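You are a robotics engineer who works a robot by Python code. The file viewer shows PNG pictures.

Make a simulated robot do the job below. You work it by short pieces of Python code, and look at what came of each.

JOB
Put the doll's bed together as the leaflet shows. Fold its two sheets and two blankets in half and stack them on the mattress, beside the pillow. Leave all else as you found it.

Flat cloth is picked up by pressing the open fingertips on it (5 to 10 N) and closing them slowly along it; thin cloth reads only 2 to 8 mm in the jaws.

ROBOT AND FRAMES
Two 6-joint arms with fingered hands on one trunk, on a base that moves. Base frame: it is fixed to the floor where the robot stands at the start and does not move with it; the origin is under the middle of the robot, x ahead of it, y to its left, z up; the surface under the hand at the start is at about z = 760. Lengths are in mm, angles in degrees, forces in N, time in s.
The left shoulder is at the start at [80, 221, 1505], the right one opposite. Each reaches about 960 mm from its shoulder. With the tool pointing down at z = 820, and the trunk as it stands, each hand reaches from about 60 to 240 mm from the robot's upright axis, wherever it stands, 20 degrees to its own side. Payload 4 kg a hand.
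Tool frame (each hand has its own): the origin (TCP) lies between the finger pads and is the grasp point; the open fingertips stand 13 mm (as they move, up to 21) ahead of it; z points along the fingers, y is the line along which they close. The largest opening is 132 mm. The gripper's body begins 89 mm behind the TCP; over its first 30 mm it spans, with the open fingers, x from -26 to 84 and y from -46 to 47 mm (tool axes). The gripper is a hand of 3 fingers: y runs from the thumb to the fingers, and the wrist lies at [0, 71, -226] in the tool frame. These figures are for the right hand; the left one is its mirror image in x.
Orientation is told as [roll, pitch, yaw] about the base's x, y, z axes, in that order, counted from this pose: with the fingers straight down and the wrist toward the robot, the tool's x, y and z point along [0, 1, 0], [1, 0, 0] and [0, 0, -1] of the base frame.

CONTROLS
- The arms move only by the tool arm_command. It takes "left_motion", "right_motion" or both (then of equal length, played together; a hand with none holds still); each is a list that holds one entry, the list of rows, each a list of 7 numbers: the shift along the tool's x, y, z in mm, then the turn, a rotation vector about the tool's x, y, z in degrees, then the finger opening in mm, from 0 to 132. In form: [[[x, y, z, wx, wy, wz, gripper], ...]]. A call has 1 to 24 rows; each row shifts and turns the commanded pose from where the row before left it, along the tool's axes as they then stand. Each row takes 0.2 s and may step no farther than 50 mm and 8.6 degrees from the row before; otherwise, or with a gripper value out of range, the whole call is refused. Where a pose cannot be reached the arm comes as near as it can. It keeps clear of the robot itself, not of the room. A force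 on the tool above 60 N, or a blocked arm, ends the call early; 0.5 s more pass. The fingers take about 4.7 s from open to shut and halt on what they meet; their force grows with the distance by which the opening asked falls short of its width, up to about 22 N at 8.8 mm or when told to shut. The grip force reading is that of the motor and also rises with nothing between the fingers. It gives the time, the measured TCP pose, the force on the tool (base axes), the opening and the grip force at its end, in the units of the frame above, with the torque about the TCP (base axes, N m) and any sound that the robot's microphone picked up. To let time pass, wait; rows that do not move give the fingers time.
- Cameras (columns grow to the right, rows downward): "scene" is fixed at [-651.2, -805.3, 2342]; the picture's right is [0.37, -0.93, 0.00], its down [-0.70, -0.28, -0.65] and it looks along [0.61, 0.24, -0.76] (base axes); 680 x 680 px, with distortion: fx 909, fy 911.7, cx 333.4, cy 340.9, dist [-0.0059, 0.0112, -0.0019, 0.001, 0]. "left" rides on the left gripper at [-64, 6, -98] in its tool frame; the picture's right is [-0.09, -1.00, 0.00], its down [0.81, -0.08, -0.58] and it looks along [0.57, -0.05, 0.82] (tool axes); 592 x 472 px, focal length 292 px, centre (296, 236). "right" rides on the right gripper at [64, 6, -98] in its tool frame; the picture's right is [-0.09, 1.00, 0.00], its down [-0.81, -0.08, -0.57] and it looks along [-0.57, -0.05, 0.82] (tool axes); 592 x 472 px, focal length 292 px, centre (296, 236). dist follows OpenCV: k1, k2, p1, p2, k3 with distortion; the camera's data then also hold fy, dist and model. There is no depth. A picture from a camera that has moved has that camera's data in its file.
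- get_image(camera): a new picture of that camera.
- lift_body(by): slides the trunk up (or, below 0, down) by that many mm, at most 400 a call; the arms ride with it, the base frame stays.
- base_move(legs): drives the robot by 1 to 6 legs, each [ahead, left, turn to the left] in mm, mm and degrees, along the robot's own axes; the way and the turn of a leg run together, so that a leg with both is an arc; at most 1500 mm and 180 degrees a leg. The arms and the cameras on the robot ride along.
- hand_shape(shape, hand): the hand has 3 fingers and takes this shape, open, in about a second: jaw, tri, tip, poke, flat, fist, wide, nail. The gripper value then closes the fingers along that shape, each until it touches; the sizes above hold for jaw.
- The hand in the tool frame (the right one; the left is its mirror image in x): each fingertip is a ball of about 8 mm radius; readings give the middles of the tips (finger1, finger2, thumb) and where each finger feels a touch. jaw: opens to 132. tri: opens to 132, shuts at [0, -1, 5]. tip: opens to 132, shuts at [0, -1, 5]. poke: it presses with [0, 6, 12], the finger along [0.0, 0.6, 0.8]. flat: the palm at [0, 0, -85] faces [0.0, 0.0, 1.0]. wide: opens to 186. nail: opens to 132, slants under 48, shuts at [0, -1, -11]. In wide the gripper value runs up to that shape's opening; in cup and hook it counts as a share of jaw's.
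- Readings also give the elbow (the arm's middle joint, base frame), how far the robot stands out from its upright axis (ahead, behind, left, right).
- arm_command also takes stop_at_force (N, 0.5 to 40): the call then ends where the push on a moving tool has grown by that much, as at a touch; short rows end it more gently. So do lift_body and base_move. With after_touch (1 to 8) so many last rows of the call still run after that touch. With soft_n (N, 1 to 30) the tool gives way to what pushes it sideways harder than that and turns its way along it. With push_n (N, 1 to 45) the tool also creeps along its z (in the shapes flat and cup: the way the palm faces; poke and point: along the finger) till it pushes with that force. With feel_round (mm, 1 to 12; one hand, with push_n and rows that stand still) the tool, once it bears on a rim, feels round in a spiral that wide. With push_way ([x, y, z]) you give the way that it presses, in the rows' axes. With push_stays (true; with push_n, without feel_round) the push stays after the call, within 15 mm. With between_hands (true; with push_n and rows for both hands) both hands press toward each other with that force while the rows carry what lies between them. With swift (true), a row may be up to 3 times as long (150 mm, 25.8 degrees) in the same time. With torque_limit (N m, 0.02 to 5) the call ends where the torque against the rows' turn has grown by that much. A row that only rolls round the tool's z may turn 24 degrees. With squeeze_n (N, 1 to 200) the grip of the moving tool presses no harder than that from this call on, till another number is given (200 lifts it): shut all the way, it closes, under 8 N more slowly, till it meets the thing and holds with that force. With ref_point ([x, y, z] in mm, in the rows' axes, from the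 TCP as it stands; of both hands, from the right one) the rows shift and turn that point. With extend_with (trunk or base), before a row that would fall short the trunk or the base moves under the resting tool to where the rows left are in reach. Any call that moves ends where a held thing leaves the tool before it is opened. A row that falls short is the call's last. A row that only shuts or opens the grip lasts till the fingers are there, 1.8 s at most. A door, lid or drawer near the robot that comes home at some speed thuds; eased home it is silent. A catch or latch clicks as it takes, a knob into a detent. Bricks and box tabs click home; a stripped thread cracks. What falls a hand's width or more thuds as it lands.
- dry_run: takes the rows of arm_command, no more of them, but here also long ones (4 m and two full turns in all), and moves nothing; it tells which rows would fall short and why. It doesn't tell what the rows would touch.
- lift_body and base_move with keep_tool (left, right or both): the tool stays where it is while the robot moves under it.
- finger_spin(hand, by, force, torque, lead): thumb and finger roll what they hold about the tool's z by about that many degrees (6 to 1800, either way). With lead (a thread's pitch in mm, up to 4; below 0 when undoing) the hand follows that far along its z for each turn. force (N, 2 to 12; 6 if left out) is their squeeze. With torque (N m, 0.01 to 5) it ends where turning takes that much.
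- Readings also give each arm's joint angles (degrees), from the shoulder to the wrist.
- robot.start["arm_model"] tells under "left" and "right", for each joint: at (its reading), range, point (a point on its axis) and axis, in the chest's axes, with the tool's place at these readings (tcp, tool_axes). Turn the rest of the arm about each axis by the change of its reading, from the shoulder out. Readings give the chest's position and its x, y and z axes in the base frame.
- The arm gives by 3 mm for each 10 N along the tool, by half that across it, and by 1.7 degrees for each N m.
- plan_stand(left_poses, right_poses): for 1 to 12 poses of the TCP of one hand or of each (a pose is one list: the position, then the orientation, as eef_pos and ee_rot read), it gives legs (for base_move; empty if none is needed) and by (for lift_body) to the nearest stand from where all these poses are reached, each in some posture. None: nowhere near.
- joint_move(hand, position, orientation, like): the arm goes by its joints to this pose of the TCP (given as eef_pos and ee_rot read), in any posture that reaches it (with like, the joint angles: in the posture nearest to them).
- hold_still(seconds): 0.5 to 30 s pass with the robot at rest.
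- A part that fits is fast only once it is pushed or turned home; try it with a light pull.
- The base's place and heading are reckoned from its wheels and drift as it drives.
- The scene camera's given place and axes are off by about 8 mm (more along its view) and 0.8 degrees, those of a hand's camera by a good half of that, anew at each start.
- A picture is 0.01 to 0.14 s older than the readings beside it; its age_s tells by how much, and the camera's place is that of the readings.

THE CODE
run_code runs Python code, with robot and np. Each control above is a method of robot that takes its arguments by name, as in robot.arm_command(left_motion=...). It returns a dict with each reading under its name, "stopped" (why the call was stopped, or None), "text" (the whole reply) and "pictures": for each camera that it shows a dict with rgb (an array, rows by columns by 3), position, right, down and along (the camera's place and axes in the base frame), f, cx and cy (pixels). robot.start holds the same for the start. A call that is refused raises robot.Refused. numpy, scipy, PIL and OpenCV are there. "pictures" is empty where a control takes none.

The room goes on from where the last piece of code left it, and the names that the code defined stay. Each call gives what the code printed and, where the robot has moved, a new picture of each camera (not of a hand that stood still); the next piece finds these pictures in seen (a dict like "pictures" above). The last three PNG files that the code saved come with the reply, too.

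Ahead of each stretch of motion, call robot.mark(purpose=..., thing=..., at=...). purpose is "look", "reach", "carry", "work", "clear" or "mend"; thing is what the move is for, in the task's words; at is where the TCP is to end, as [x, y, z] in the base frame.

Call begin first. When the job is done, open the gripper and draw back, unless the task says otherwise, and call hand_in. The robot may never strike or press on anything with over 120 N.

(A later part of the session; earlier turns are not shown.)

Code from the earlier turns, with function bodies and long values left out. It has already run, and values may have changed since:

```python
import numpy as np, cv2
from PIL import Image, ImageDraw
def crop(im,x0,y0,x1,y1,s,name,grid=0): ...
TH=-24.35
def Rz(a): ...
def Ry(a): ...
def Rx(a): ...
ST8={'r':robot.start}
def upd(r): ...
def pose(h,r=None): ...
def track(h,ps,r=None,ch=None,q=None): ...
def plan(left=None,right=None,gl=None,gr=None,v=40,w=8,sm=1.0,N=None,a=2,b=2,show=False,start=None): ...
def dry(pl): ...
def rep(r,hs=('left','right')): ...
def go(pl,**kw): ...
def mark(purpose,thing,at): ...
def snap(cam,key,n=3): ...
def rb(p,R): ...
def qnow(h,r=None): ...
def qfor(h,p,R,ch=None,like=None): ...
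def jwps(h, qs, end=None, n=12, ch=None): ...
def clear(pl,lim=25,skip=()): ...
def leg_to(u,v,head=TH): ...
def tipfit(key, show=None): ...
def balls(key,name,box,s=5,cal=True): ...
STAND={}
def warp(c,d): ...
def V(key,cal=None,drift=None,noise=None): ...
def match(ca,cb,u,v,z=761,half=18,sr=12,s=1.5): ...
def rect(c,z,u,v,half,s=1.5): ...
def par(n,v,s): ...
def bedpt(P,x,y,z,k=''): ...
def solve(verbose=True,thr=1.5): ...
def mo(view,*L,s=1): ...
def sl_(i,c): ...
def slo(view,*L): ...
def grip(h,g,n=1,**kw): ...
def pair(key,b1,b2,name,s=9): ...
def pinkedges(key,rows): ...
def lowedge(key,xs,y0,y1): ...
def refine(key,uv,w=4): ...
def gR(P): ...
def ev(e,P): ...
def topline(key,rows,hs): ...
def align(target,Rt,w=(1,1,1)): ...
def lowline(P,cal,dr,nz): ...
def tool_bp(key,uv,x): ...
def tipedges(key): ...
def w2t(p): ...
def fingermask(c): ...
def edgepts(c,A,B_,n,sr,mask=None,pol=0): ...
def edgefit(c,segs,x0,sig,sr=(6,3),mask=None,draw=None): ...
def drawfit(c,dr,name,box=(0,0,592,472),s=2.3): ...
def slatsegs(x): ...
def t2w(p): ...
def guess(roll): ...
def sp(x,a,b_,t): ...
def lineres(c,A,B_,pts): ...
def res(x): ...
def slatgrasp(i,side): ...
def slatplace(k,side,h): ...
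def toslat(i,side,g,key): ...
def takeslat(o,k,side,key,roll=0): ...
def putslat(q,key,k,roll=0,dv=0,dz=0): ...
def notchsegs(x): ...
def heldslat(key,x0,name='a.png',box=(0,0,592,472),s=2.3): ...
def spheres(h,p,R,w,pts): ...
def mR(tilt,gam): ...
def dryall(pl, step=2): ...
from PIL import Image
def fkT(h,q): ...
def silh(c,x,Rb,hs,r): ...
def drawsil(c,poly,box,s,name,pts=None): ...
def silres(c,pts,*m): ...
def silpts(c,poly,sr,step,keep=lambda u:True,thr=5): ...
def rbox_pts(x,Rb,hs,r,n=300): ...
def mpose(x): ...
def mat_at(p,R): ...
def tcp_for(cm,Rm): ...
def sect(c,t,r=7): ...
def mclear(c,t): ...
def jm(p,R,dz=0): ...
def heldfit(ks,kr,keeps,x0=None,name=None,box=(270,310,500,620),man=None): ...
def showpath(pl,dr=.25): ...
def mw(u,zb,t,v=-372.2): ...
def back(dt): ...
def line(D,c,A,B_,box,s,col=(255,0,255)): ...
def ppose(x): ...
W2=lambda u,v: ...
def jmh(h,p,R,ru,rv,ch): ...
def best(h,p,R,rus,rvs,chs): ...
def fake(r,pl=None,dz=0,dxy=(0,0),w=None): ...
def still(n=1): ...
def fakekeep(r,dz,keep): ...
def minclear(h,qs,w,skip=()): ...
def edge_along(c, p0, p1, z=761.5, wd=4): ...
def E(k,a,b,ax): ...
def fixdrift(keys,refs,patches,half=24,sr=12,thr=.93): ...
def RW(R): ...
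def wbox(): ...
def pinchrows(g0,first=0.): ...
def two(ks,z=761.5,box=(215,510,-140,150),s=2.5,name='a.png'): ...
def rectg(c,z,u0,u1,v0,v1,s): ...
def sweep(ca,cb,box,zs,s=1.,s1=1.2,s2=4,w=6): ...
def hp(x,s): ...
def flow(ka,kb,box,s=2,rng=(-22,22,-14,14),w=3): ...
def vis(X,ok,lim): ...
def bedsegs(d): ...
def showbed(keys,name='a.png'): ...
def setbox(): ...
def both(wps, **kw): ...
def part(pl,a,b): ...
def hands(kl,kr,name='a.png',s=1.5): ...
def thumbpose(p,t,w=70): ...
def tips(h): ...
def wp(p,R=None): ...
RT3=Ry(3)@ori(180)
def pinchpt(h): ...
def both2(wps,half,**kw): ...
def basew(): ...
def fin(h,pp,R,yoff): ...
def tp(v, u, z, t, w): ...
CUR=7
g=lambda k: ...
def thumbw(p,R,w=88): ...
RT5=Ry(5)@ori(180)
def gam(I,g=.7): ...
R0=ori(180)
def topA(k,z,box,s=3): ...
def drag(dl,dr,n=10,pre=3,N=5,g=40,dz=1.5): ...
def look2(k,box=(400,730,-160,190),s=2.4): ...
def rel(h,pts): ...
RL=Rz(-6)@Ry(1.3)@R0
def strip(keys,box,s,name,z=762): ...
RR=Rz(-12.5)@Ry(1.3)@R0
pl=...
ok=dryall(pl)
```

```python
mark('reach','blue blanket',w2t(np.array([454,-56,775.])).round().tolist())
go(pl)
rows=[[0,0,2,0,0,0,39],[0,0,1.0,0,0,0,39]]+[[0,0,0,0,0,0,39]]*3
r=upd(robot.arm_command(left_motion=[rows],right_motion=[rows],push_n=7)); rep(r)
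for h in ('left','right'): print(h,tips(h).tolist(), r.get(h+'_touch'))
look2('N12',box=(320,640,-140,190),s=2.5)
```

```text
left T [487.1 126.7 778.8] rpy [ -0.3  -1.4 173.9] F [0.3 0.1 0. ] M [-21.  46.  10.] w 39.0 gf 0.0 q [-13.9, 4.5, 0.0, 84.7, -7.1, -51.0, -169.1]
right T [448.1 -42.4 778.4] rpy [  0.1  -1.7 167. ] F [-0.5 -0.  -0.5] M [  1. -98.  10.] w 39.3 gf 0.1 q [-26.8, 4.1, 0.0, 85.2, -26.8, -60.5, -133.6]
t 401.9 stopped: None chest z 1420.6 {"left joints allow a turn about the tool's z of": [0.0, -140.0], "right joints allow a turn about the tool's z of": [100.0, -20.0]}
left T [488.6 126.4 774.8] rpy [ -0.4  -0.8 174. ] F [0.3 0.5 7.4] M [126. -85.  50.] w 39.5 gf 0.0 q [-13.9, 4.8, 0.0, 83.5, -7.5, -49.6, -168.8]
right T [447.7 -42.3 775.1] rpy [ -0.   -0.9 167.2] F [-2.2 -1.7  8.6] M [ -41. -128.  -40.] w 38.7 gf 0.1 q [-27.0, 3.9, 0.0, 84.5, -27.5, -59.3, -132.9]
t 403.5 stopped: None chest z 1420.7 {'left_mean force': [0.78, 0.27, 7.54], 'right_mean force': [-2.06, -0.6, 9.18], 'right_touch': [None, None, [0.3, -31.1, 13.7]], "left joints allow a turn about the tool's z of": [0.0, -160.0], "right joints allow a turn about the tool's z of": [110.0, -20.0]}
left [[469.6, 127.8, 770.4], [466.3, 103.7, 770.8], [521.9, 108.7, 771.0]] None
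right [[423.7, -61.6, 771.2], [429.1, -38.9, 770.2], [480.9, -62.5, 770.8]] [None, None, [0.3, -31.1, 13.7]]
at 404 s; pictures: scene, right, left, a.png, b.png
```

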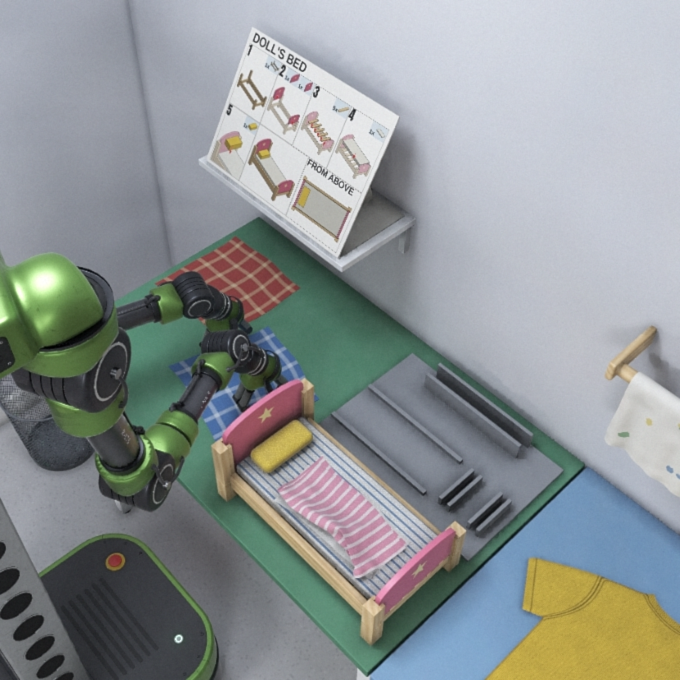

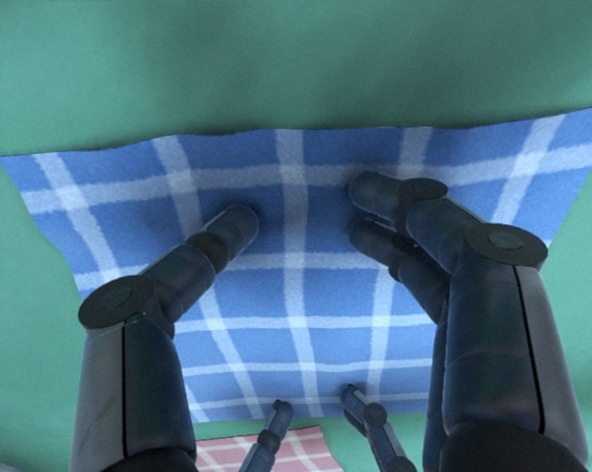

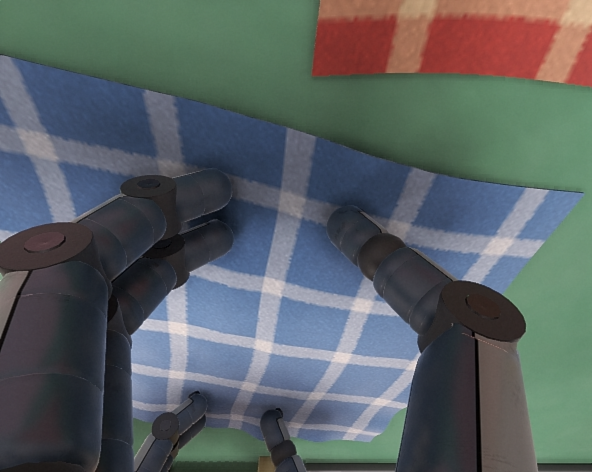

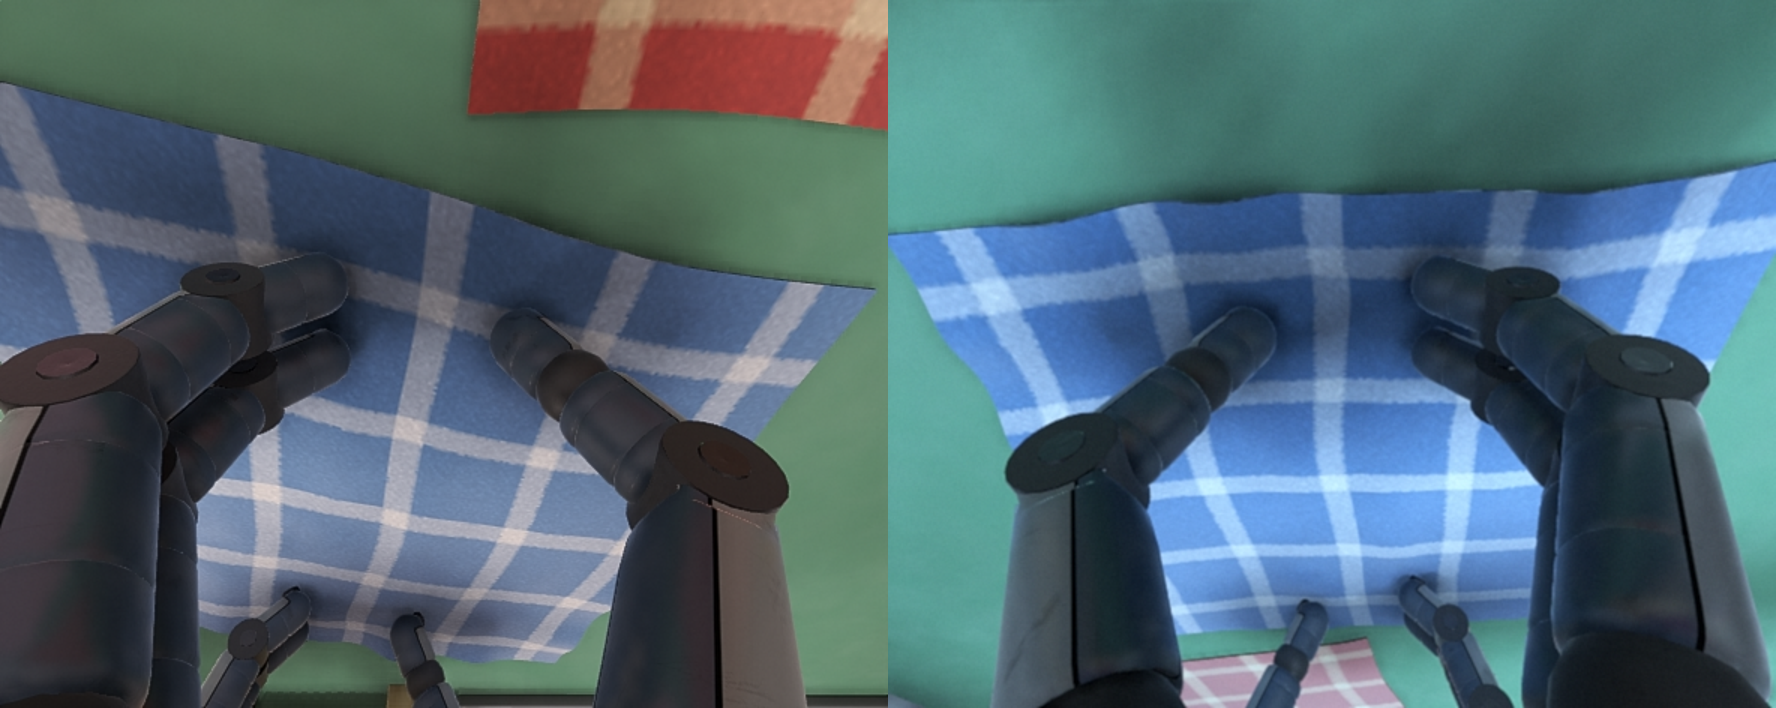

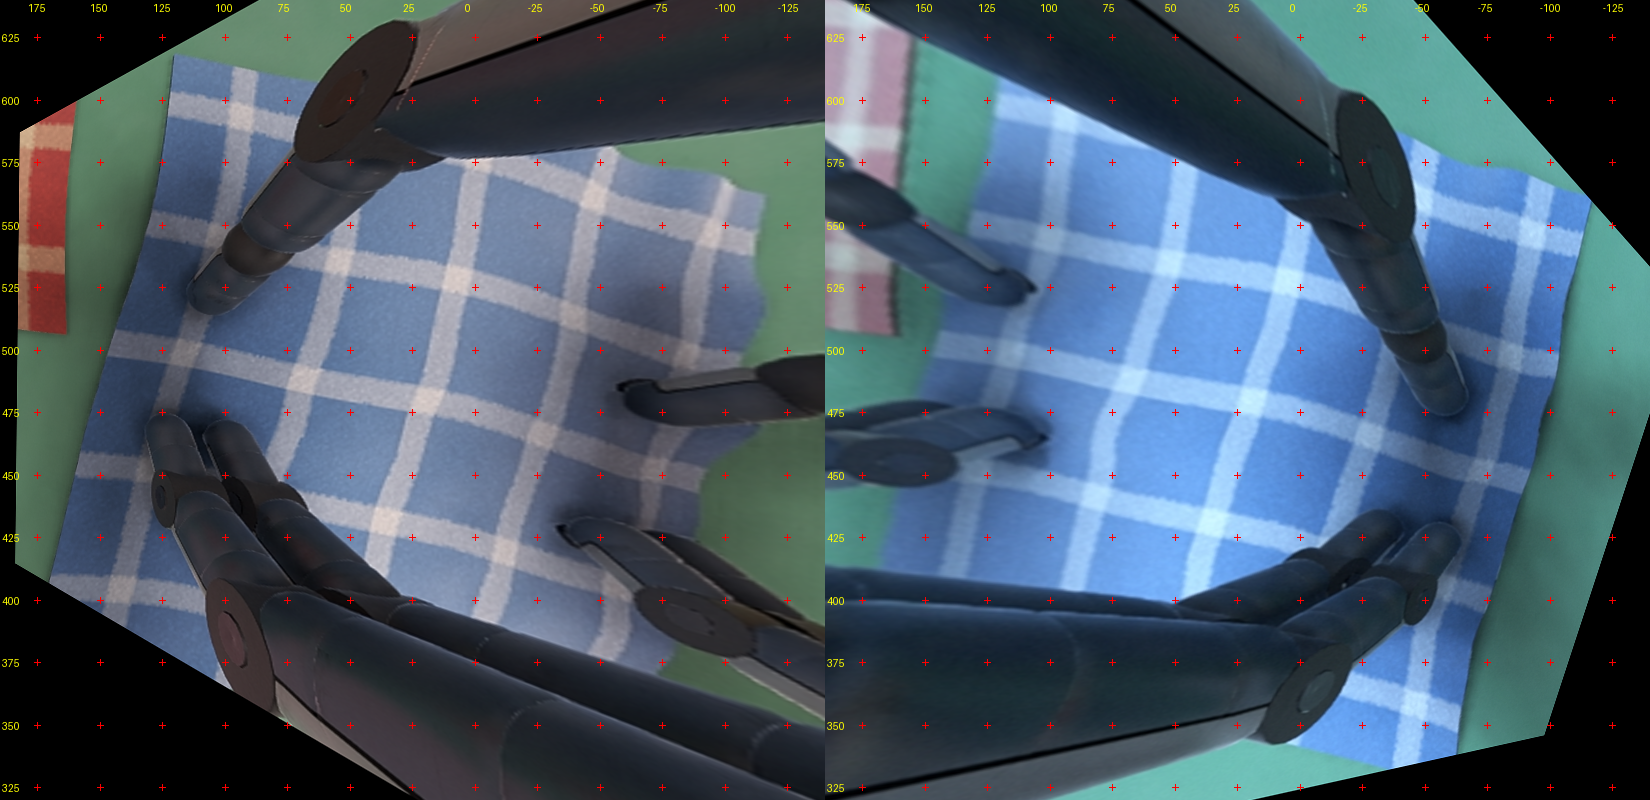

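```python
mark('work','blue blanket',w2t(np.array([454,-56,774.])).round().tolist())
grip(['left','right'],0)
look2('N13',box=(320,640,-140,190),s=2.5)
for h in ('left','right'): print(h,tips(h).tolist())
```

```text
left T [487.8 126.  773.7] rpy [ -0.3  -1.2 174. ] F [ 0.2 -1.2  5.5] M [20. 53. 20.] w 8.8 gf 22.1 q [-13.9, 4.8, 0.0, 83.3, -7.2, -49.9, -168.9]
right T [448.2 -41.5 774.9] rpy [ -0.2  -1.1 167.4] F [-1.4  1.   6.7] M [128. -41.  20.] w 4.9 gf 22.2 q [-26.9, 4.0, 0.0, 84.5, -27.1, -59.2, -133.1]
t 406.2 stopped: None chest z 1420.7 {'left_mean force': [1.2, -0.44, 6.92], 'right_mean force': [-0.19, -0.41, 8.23], "left joints allow a turn about the tool's z of": [0.0, -160.0], "right joints allow a turn about the tool's z of": [110.0, -20.0]}
[[[-12.3, 0.5, 0.7], [11.6, -1.2, 2.4], [0.3, -11.3, -0.5]], [[11.7, 6.3, 3.8], [-12.3, 2.4, 3.4], [-0.4, -10.5, 2.3]]]
left [[495.2, 124.6, 773.1], [494.3, 100.7, 771.2], [505.6, 110.8, 774.0]]
right [[445.8, -65.2, 771.2], [454.9, -42.6, 771.6], [464.8, -57.1, 772.4]]
at 406 s; pictures: scene, right, left, a.png, b.png
```

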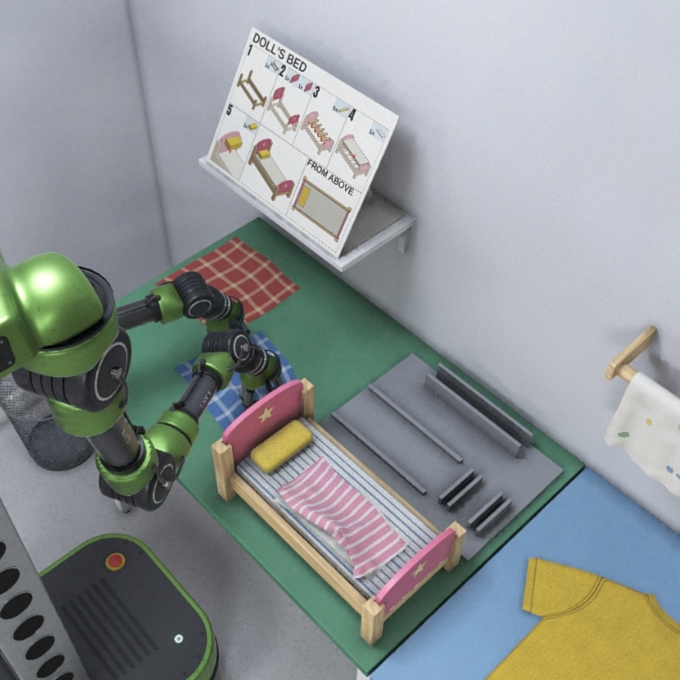

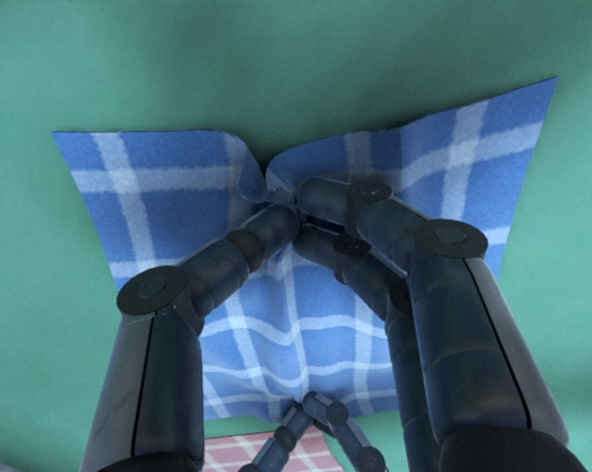

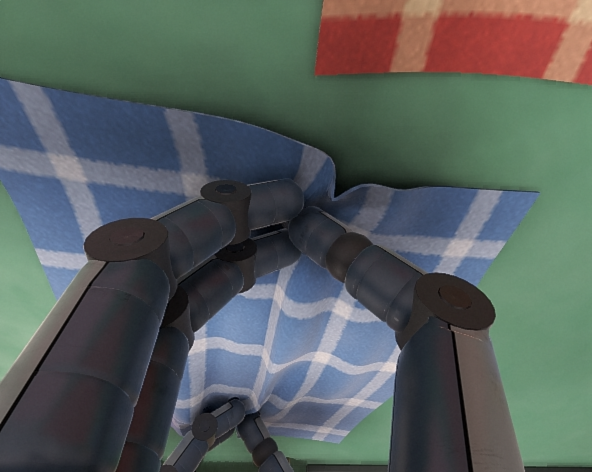

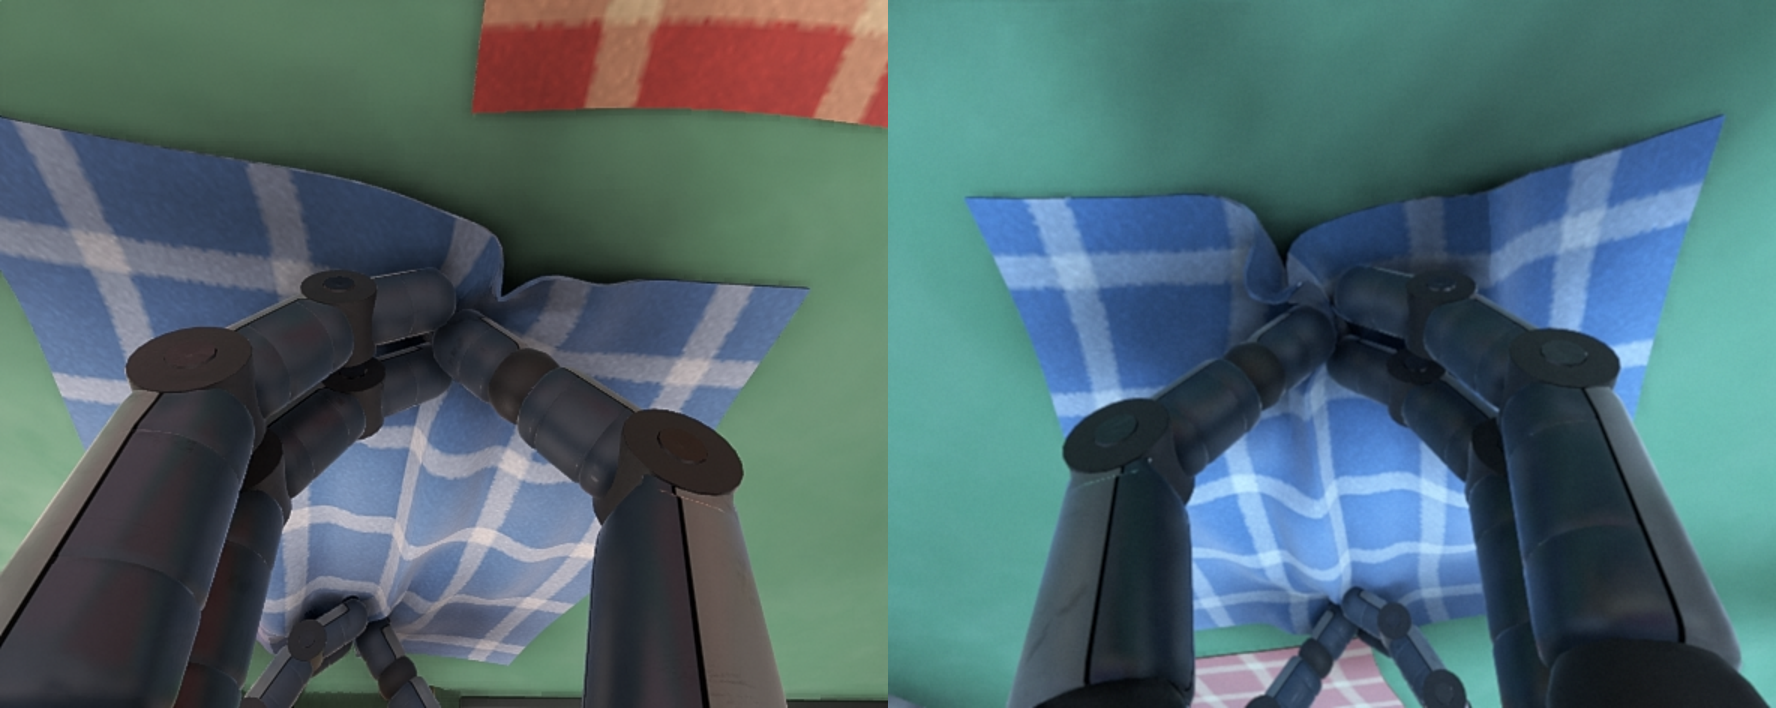

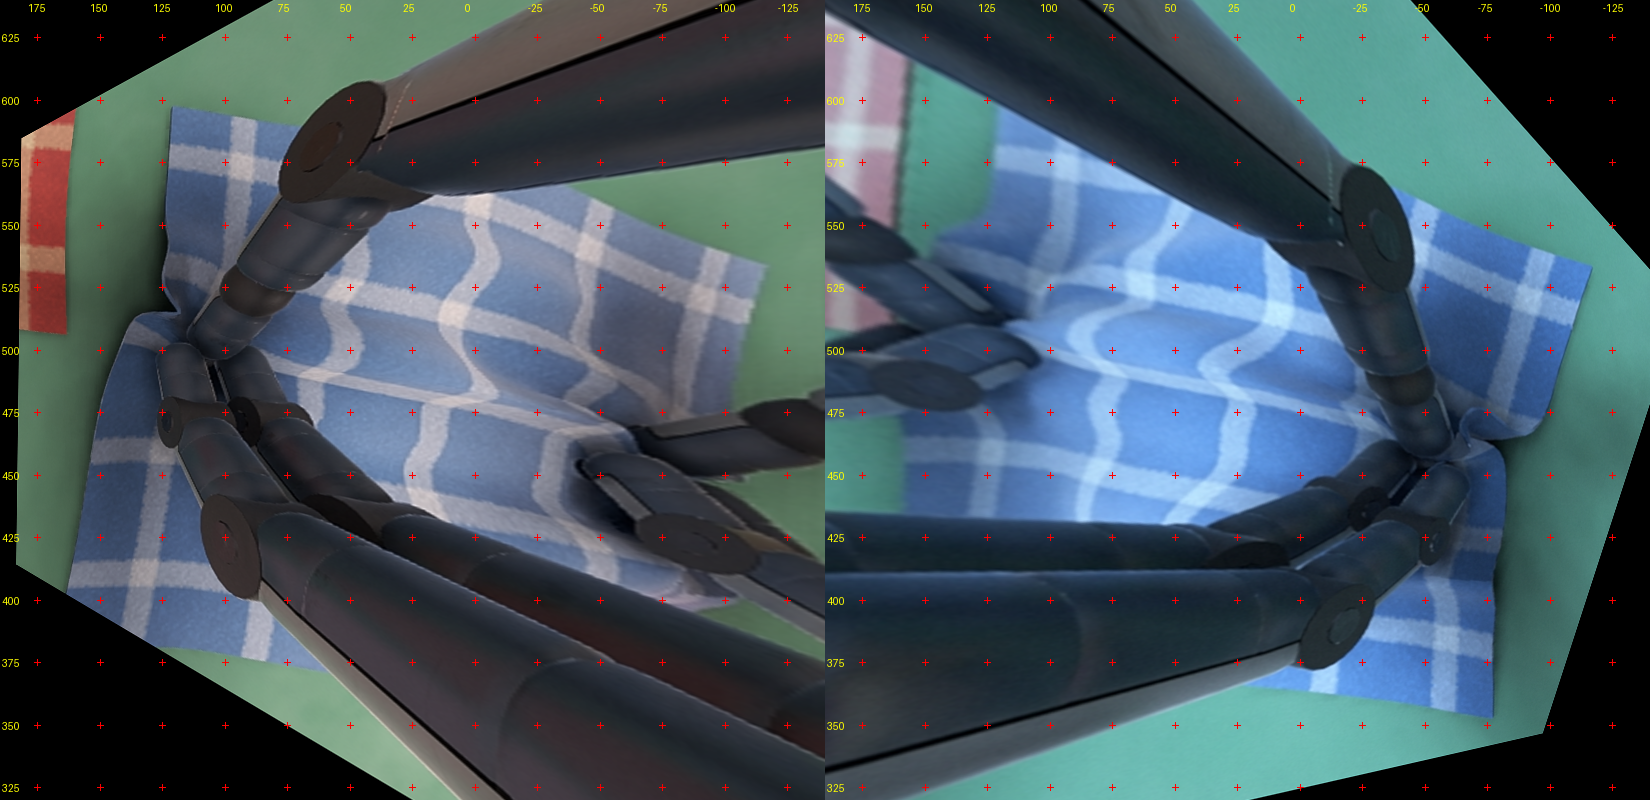

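```python
OFF={h:pinchpt(h) for h in ('left','right')}; print(OFF)
def pw(h,p,R): return (w2t(np.array(p,float)-R@OFF[h]),RW(R))
def pin(h):
    p,R=pose(h); return t2w(p+R@OFF[h])
print(pin('left').round(1),pin('right').round(1),np.linalg.norm(pin('left')-pin('right')))
c0=(pin('left')+pin('right'))/2; d0=pin('left')-pin('right'); a0=np.degrees(np.arctan2(-d0[0],d0[1])); print(c0,a0)
def pair(c,a,half,yl,yr,t=0):
    e=Rz(a)@np.array([0,1.,0]); c=np.array(c,float)
    return pw('left',c+half*e,Rz(yl)@Ry(-t)@R0),pw('right',c-half*e,Rz(yr)@Ry(-t)@R0)
W=[pair(c0+[0,0,18],a0,86.2,-6,-12.6,-1.1),pair(c0+[2,1,60],a0+2,86,-5,-11,-1),pair(c0+[6,2,125],a0+7,85.8,-3,-7,0),pair(c0+[10,2,160],a0+10,85.8,-2,-4,0)]
mark('carry','blue blanket',W[-1][1][0].round().tolist())
pl=plan(left=[w[0] for w in W],right=[w[1] for w in W],gl=0,gr=0,v=13,w=3,sm=.7,a=4)
print({h:len(pl[h]['rows']) for h in pl}); clear(pl); ok=dryall(pl)
if ok:
    go(pl); look2('N14',box=(320,640,-140,190),s=2.5)
    snap('scene','N14s',3); STAND['N14s']=CUR
    crop(V('N14s')['rgb'],170,290,370,440,7,'b.png')
    for h in ('left','right'): print(h,tips(h).tolist())
```

```text
{'left': array([ 0. , -5.8,  2. ]), 'right': array([ 0. , -3.1,  2. ])}
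[500.2 111.7 771.6] [457.5 -55.9 772.8] 172.90130915732027
[478.8  27.9 772.2] -14.275073419143254
left N 16 step 12.4 0.4 ikerr 0.2 margins [ 93.  70.  38. 155.  40.   3.] dq 2.0 qend [ -14.    6.  109.   -9.  -75. -168.]
right N 16 step 12.4 1.0 ikerr 0.2 margins [ 80.  70.  42. 137.  37.  18.] dq 2.0 qend [ -24.    8.  105.  -18.  -78. -154.]
{'left': 16, 'right': 16}
left clearance {'table': (3, 'finger', 0)}
right clearance {'table': (4, 'finger', 0), 'postHF': (20, 'cam', 5), 'hboard': (19, 'forearm', 0)}
arm to arm (48, 'wrist', 'wrist', 0)
['every row is in reach']
left T [483.2 129.8 931.4] rpy [  0.1  -0.1 177.9] F [ 0.8 -2.5 -0.5] M [ 54. 123. -30.] w 5.2 gf 21.7 q [-14.2, 5.3, 0.0, 109.2, -8.4, -75.3, -167.9]
right T [473.3 -41.8 931.2] rpy [  0.2  -0.4 175.8] F [ 0.1  2.5 -1.2] M [-41. -30.  10.] w 4.2 gf 21.8 q [-24.7, 8.1, 0.0, 105.7, -18.1, -78.2, -153.9]
t 410.0 stopped: None chest z 1420.6 {"left joints allow a turn about the tool's z of": [0.0, -80.0], "right joints allow a turn about the tool's z of": [70.0, -10.0]}
left [[492.3, 127.4, 929.8], [492.6, 104.0, 928.9], [502.2, 116.0, 930.3]]
right [[474.6, -67.0, 928.6], [480.8, -42.9, 927.0], [489.5, -56.2, 930.3]]
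at 410 s; pictures: scene, right, left, a.png, b.png
```

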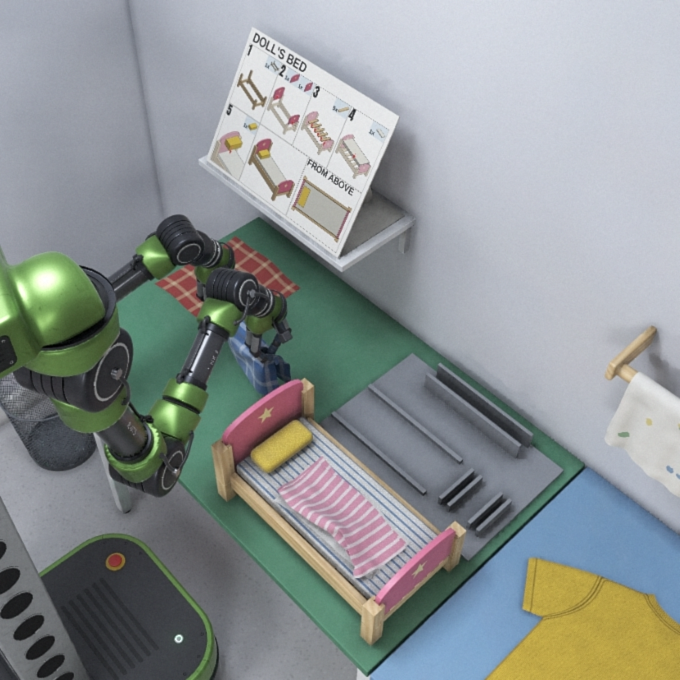

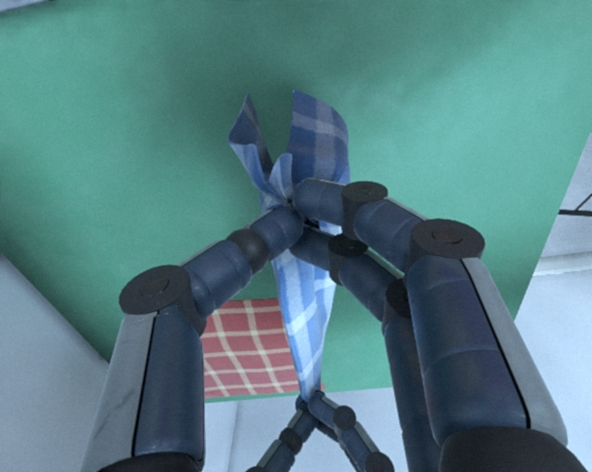

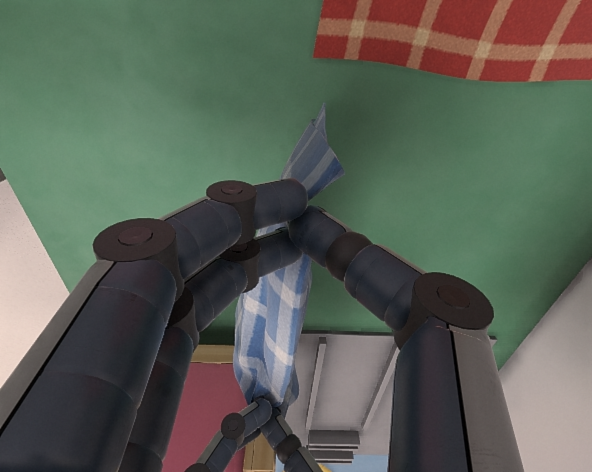

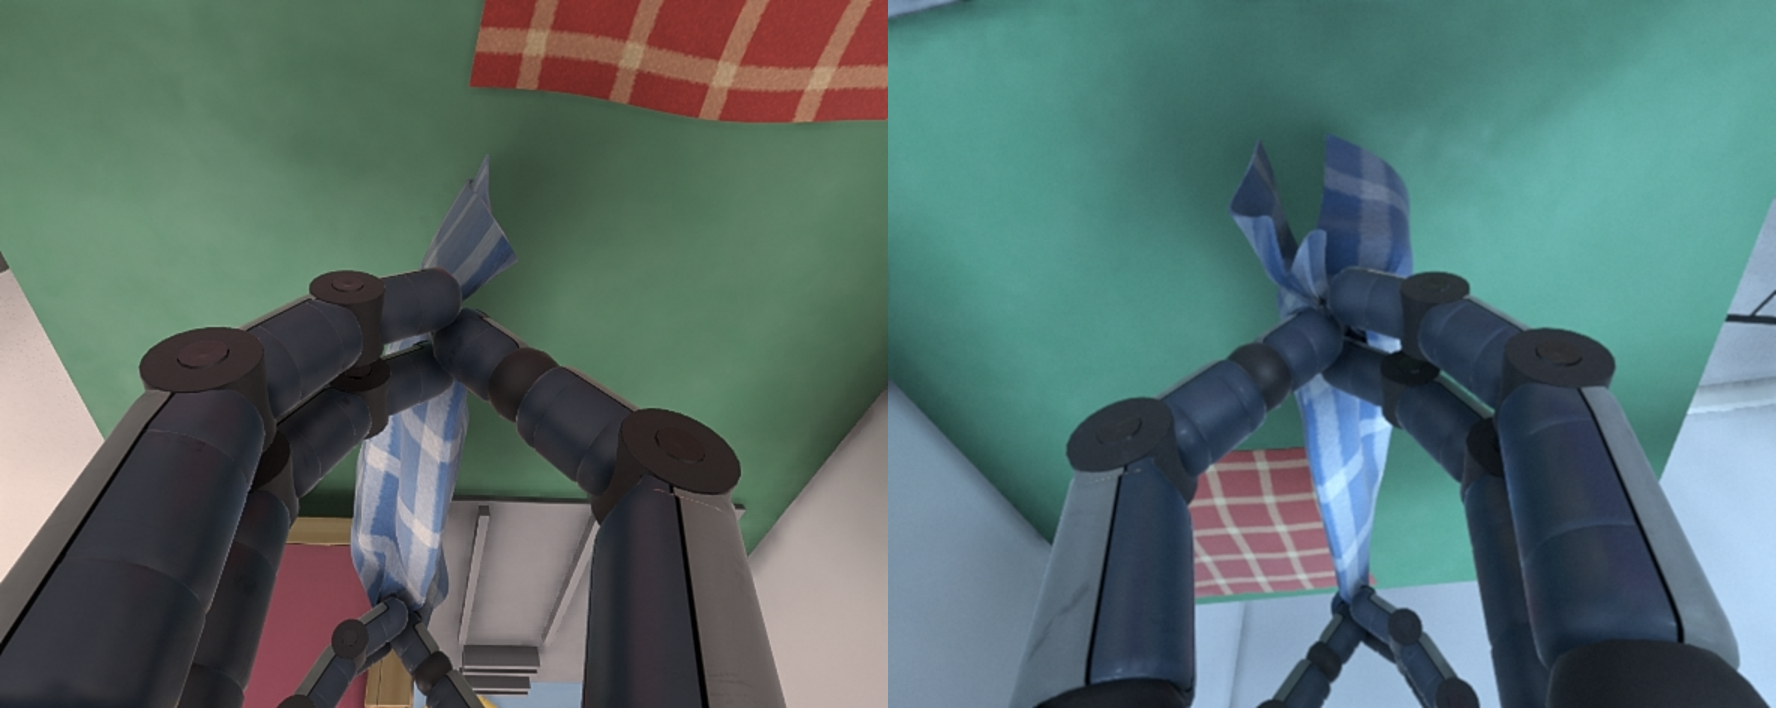

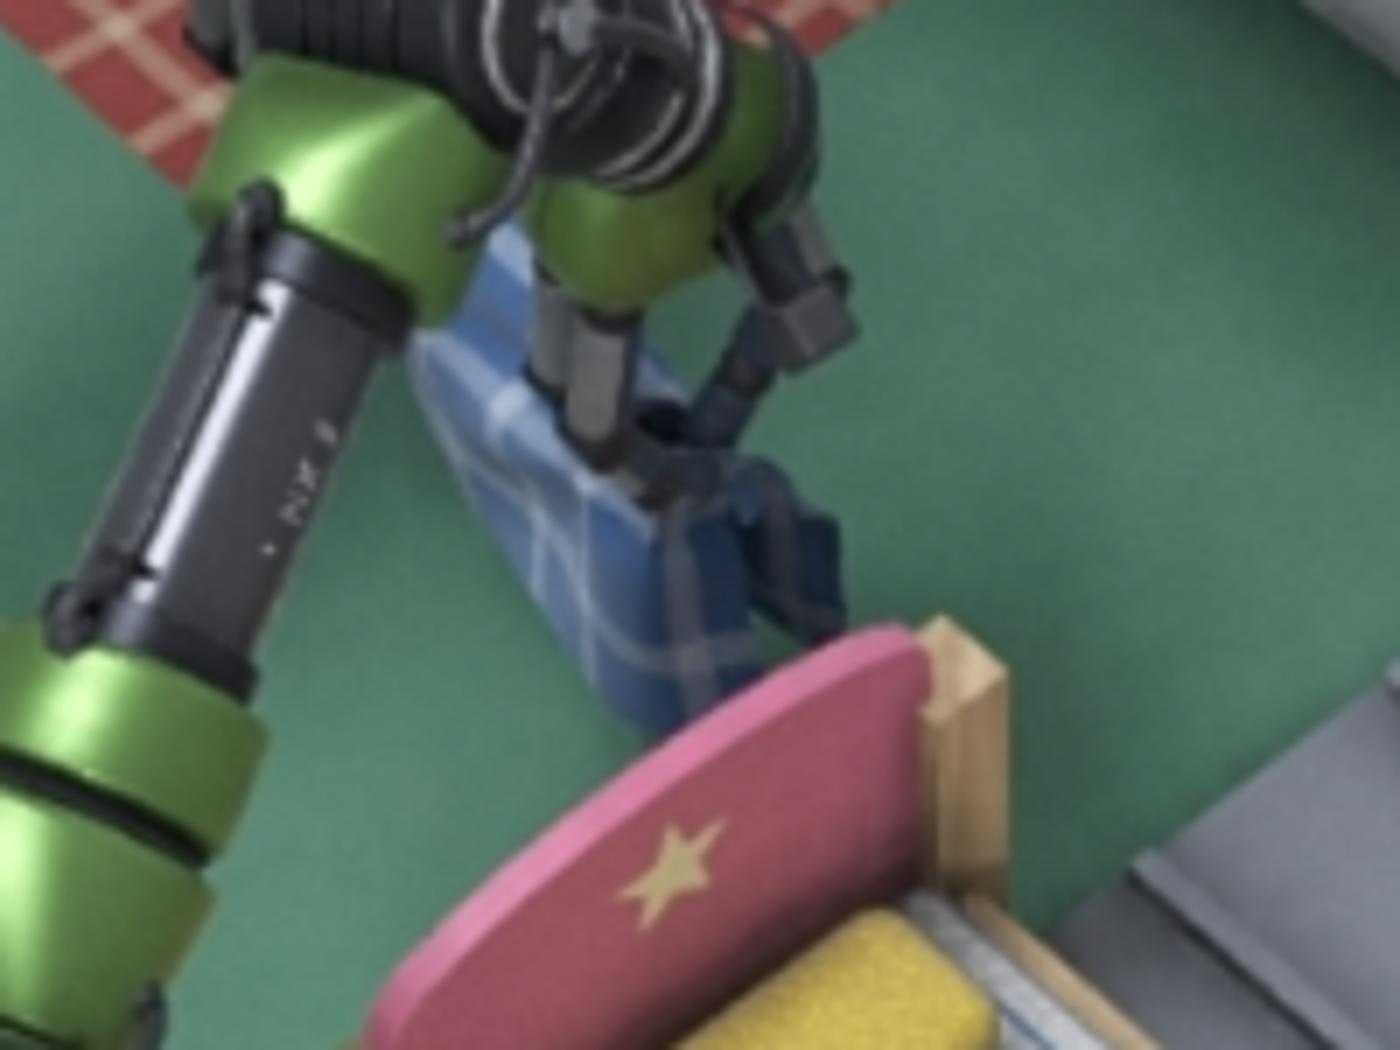

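```python
a=crop(V('N14l')['rgb'],200,90,380,430,3.6,None,grid=20); b=crop(V('N14r')['rgb'],200,80,380,420,3.6,None,grid=20)
I=Image.new('RGB',(a.width+b.width,max(a.height,b.height))); I.paste(a,(0,0)); I.paste(b,(a.width,0)); gam(I,.75).save('a.png')
a=crop(V('N14l')['rgb'],265,95,365,215,7.5,None,grid=20); b=crop(V('N14r')['rgb'],220,80,360,220,6.5,None,grid=20)
I=Image.new('RGB',(a.width+b.width,max(a.height,b.height))); I.paste(a,(0,0)); I.paste(b,(a.width,0)); gam(I,.65).save('b.png')
for k in ('N14l','N14r'): print(np.round(V(k)['position'],1))
```

```text
[ 491.4  178.8 1027. ]
[ 470.5 -121.  1032.7]
at 410 s; pictures: a.png, b.png
```

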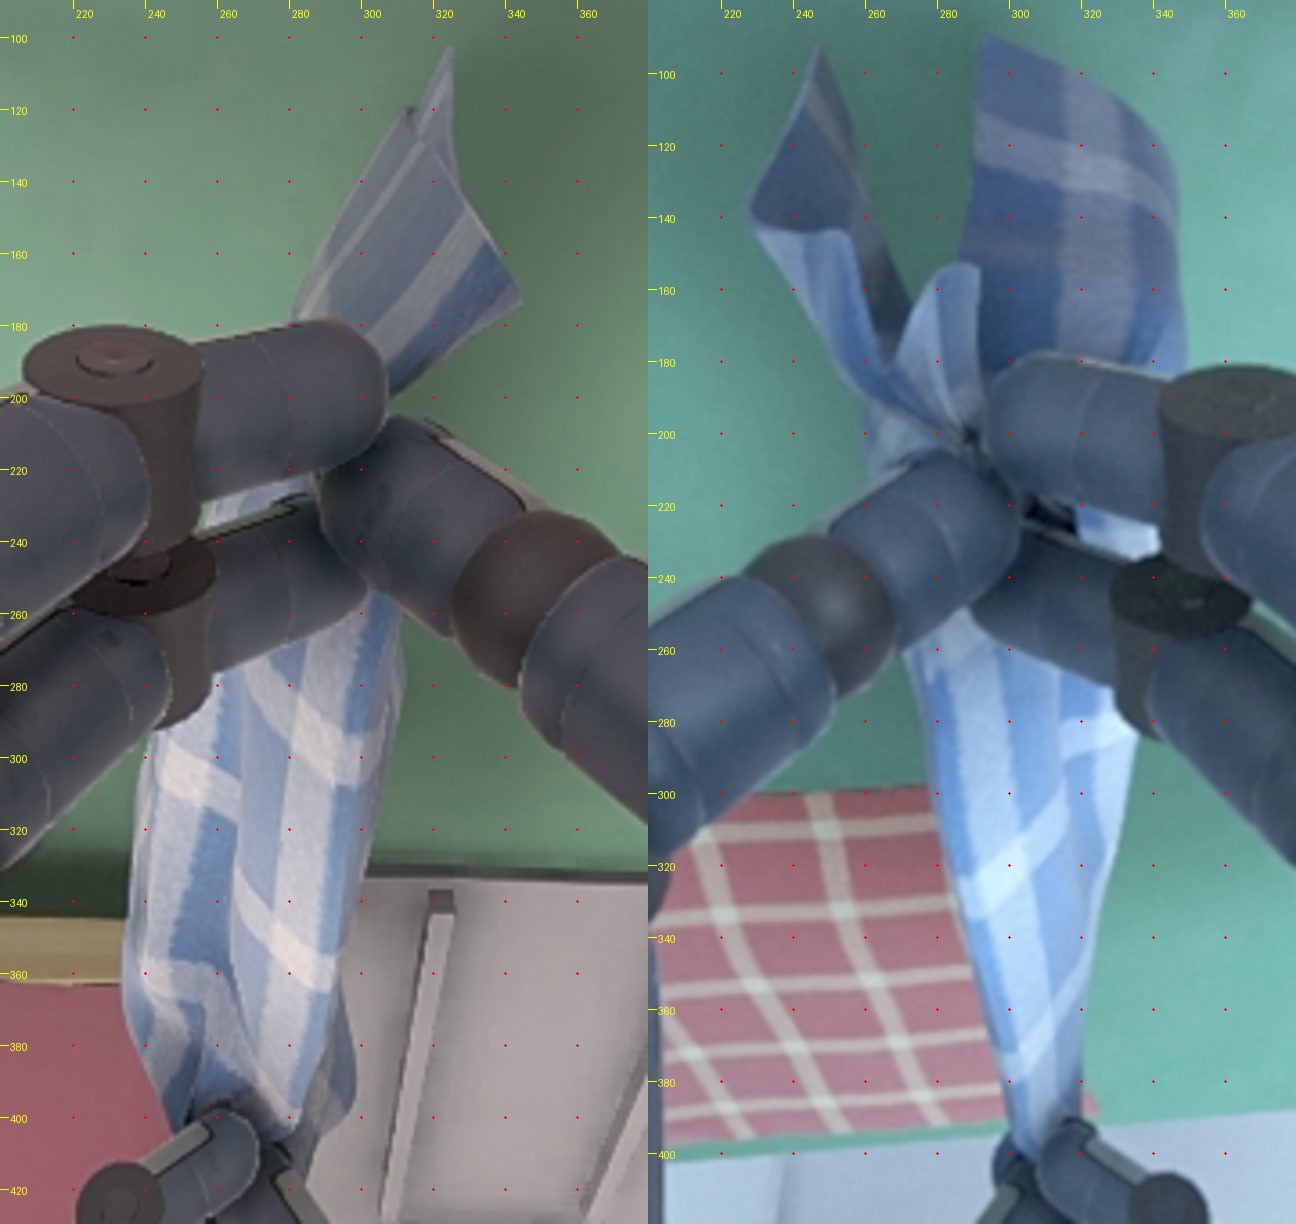

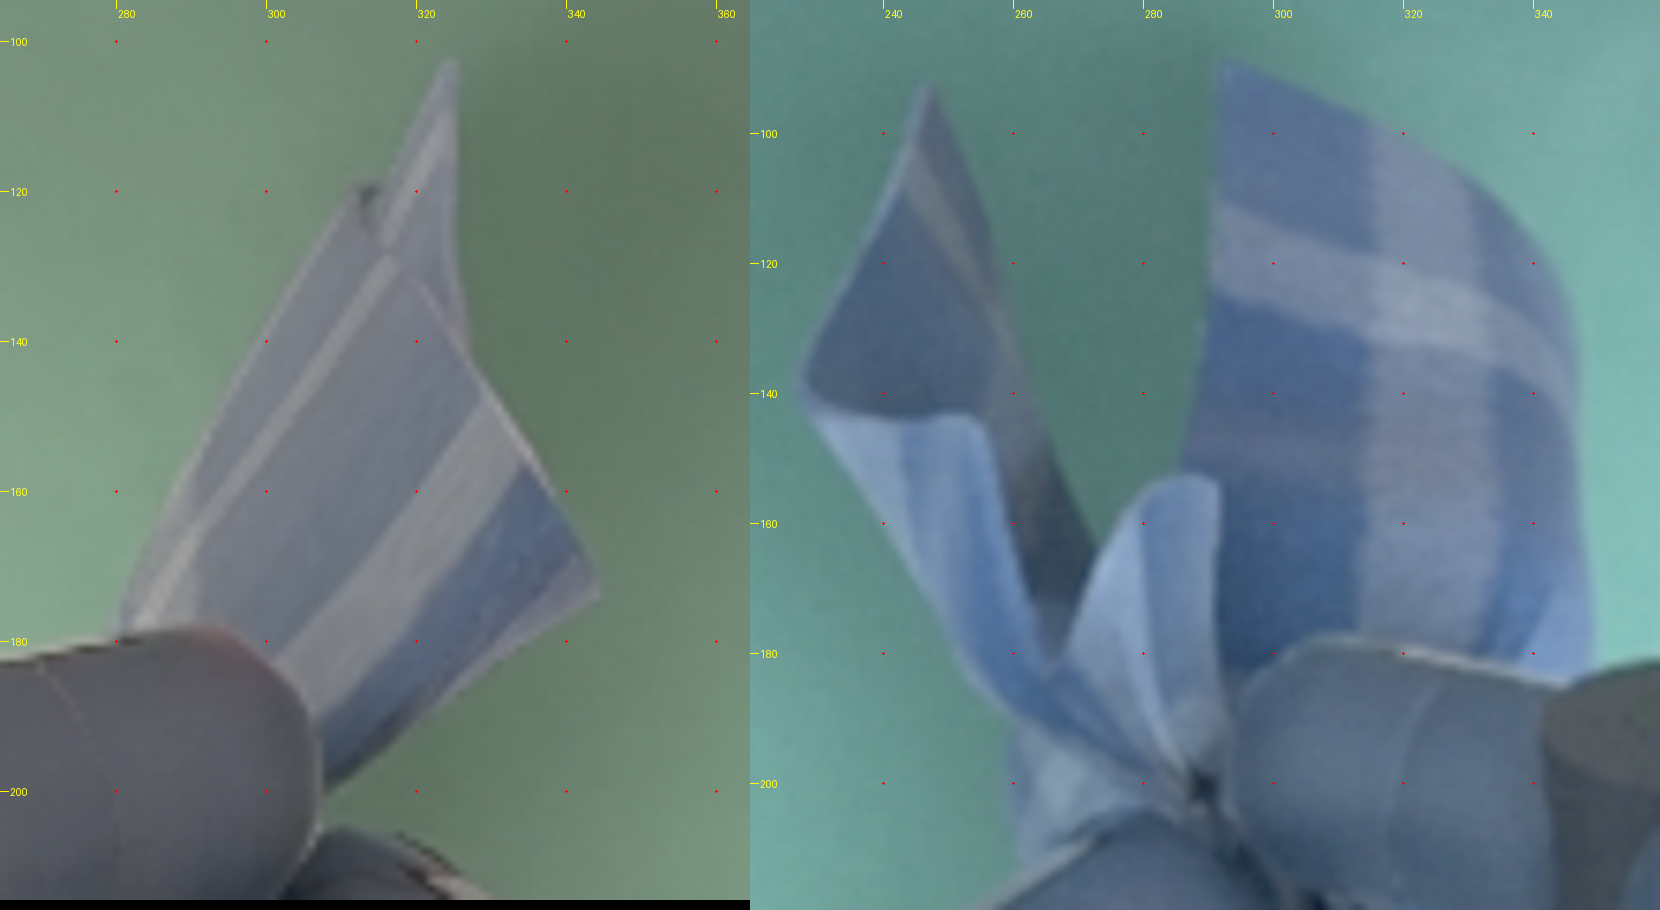

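```python
OFF={h:pinchpt(h) for h in ('left','right')}; print(OFF, pin('left').round(1),pin('right').round(1))
mark('carry','blue blanket',w2t(np.array([535,-75,1010.])).round().tolist())
W=[pair((510,21,968),-1.5,85.2,-1,-2,0),pair((535,11,1008),0,85.2,0,0,0)]
pl=plan(left=[w[0] for w in W],right=[w[1] for w in W],gl=0,gr=0,v=16,w=3,sm=.7,a=3,b=3)
print({h:len(pl[h]['rows']) for h in pl}); clear(pl); ok=dryall(pl)
if ok:
    go(pl)
    for cam,k in (('left','N15l'),('right','N15r'),('scene','N15s')):
        snap(cam,k,3); STAND[k]=CUR
    hands('N15l','N15r','a.png'); crop(V('N15s')['rgb'],200,250,370,420,7,'b.png',grid=10)
    print(pin('left').round(1),pin('right').round(1),basew(),ST8['r']['robot x, y, heading'],TH)
```

```text
{'left': array([ 0. , -7.6,  2. ]), 'right': array([ 0. , -3.9,  2. ])} [497.3 115.7 929.4] [483.6 -55.8 929.2]
left N 9 step 14.9 0.4 ikerr 0.2 margins [ 91.  72.  38. 153.  29.   4.] dq 2.0 qend [ -16.   16.  108.  -11.  -86. -167.]
right N 9 step 16.0 0.8 ikerr 0.3 margins [ 83.  75.  41. 146.  30.   7.] dq 2.0 qend [ -19.   18.  105.  -12.  -85. -165.]
{'left': 9, 'right': 9}
left clearance {}
right clearance {}
arm to arm (53, 'wrist', 'wrist', 2)
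['every row is in reach']
left T [ 520.3  110.5 1009.6] rpy [   0.2   -0.2 -180. ] F [ 0.8 -1.2 -0.3] M [-54. 118. -20.] w 5.2 gf 21.6 q [-15.6, 15.9, 0.0, 109.4, -10.3, -86.5, -166.6]
right T [ 524.7  -60.2 1009.3] rpy [   0.    0. -180.] F [-0.4  1.3 -0.9] M [ 11. -72.  10.] w 4.2 gf 21.8 q [-19.4, 17.9, 0.0, 106.3, -11.9, -85.6, -164.6]
t 412.6 stopped: None chest z 1420.6 {"left joints allow a turn about the tool's z of": [0.0, -70.0], "right joints allow a turn about the tool's z of": [70.0, 0.0]}
[ 534.4   96.7 1007.6] [ 535.   -74.  1007.3] [-50.6   3.    0. ] [-45.3, 38.2, -24.8] -24.35
at 413 s; pictures: scene, right, left, a.png, b.png
```

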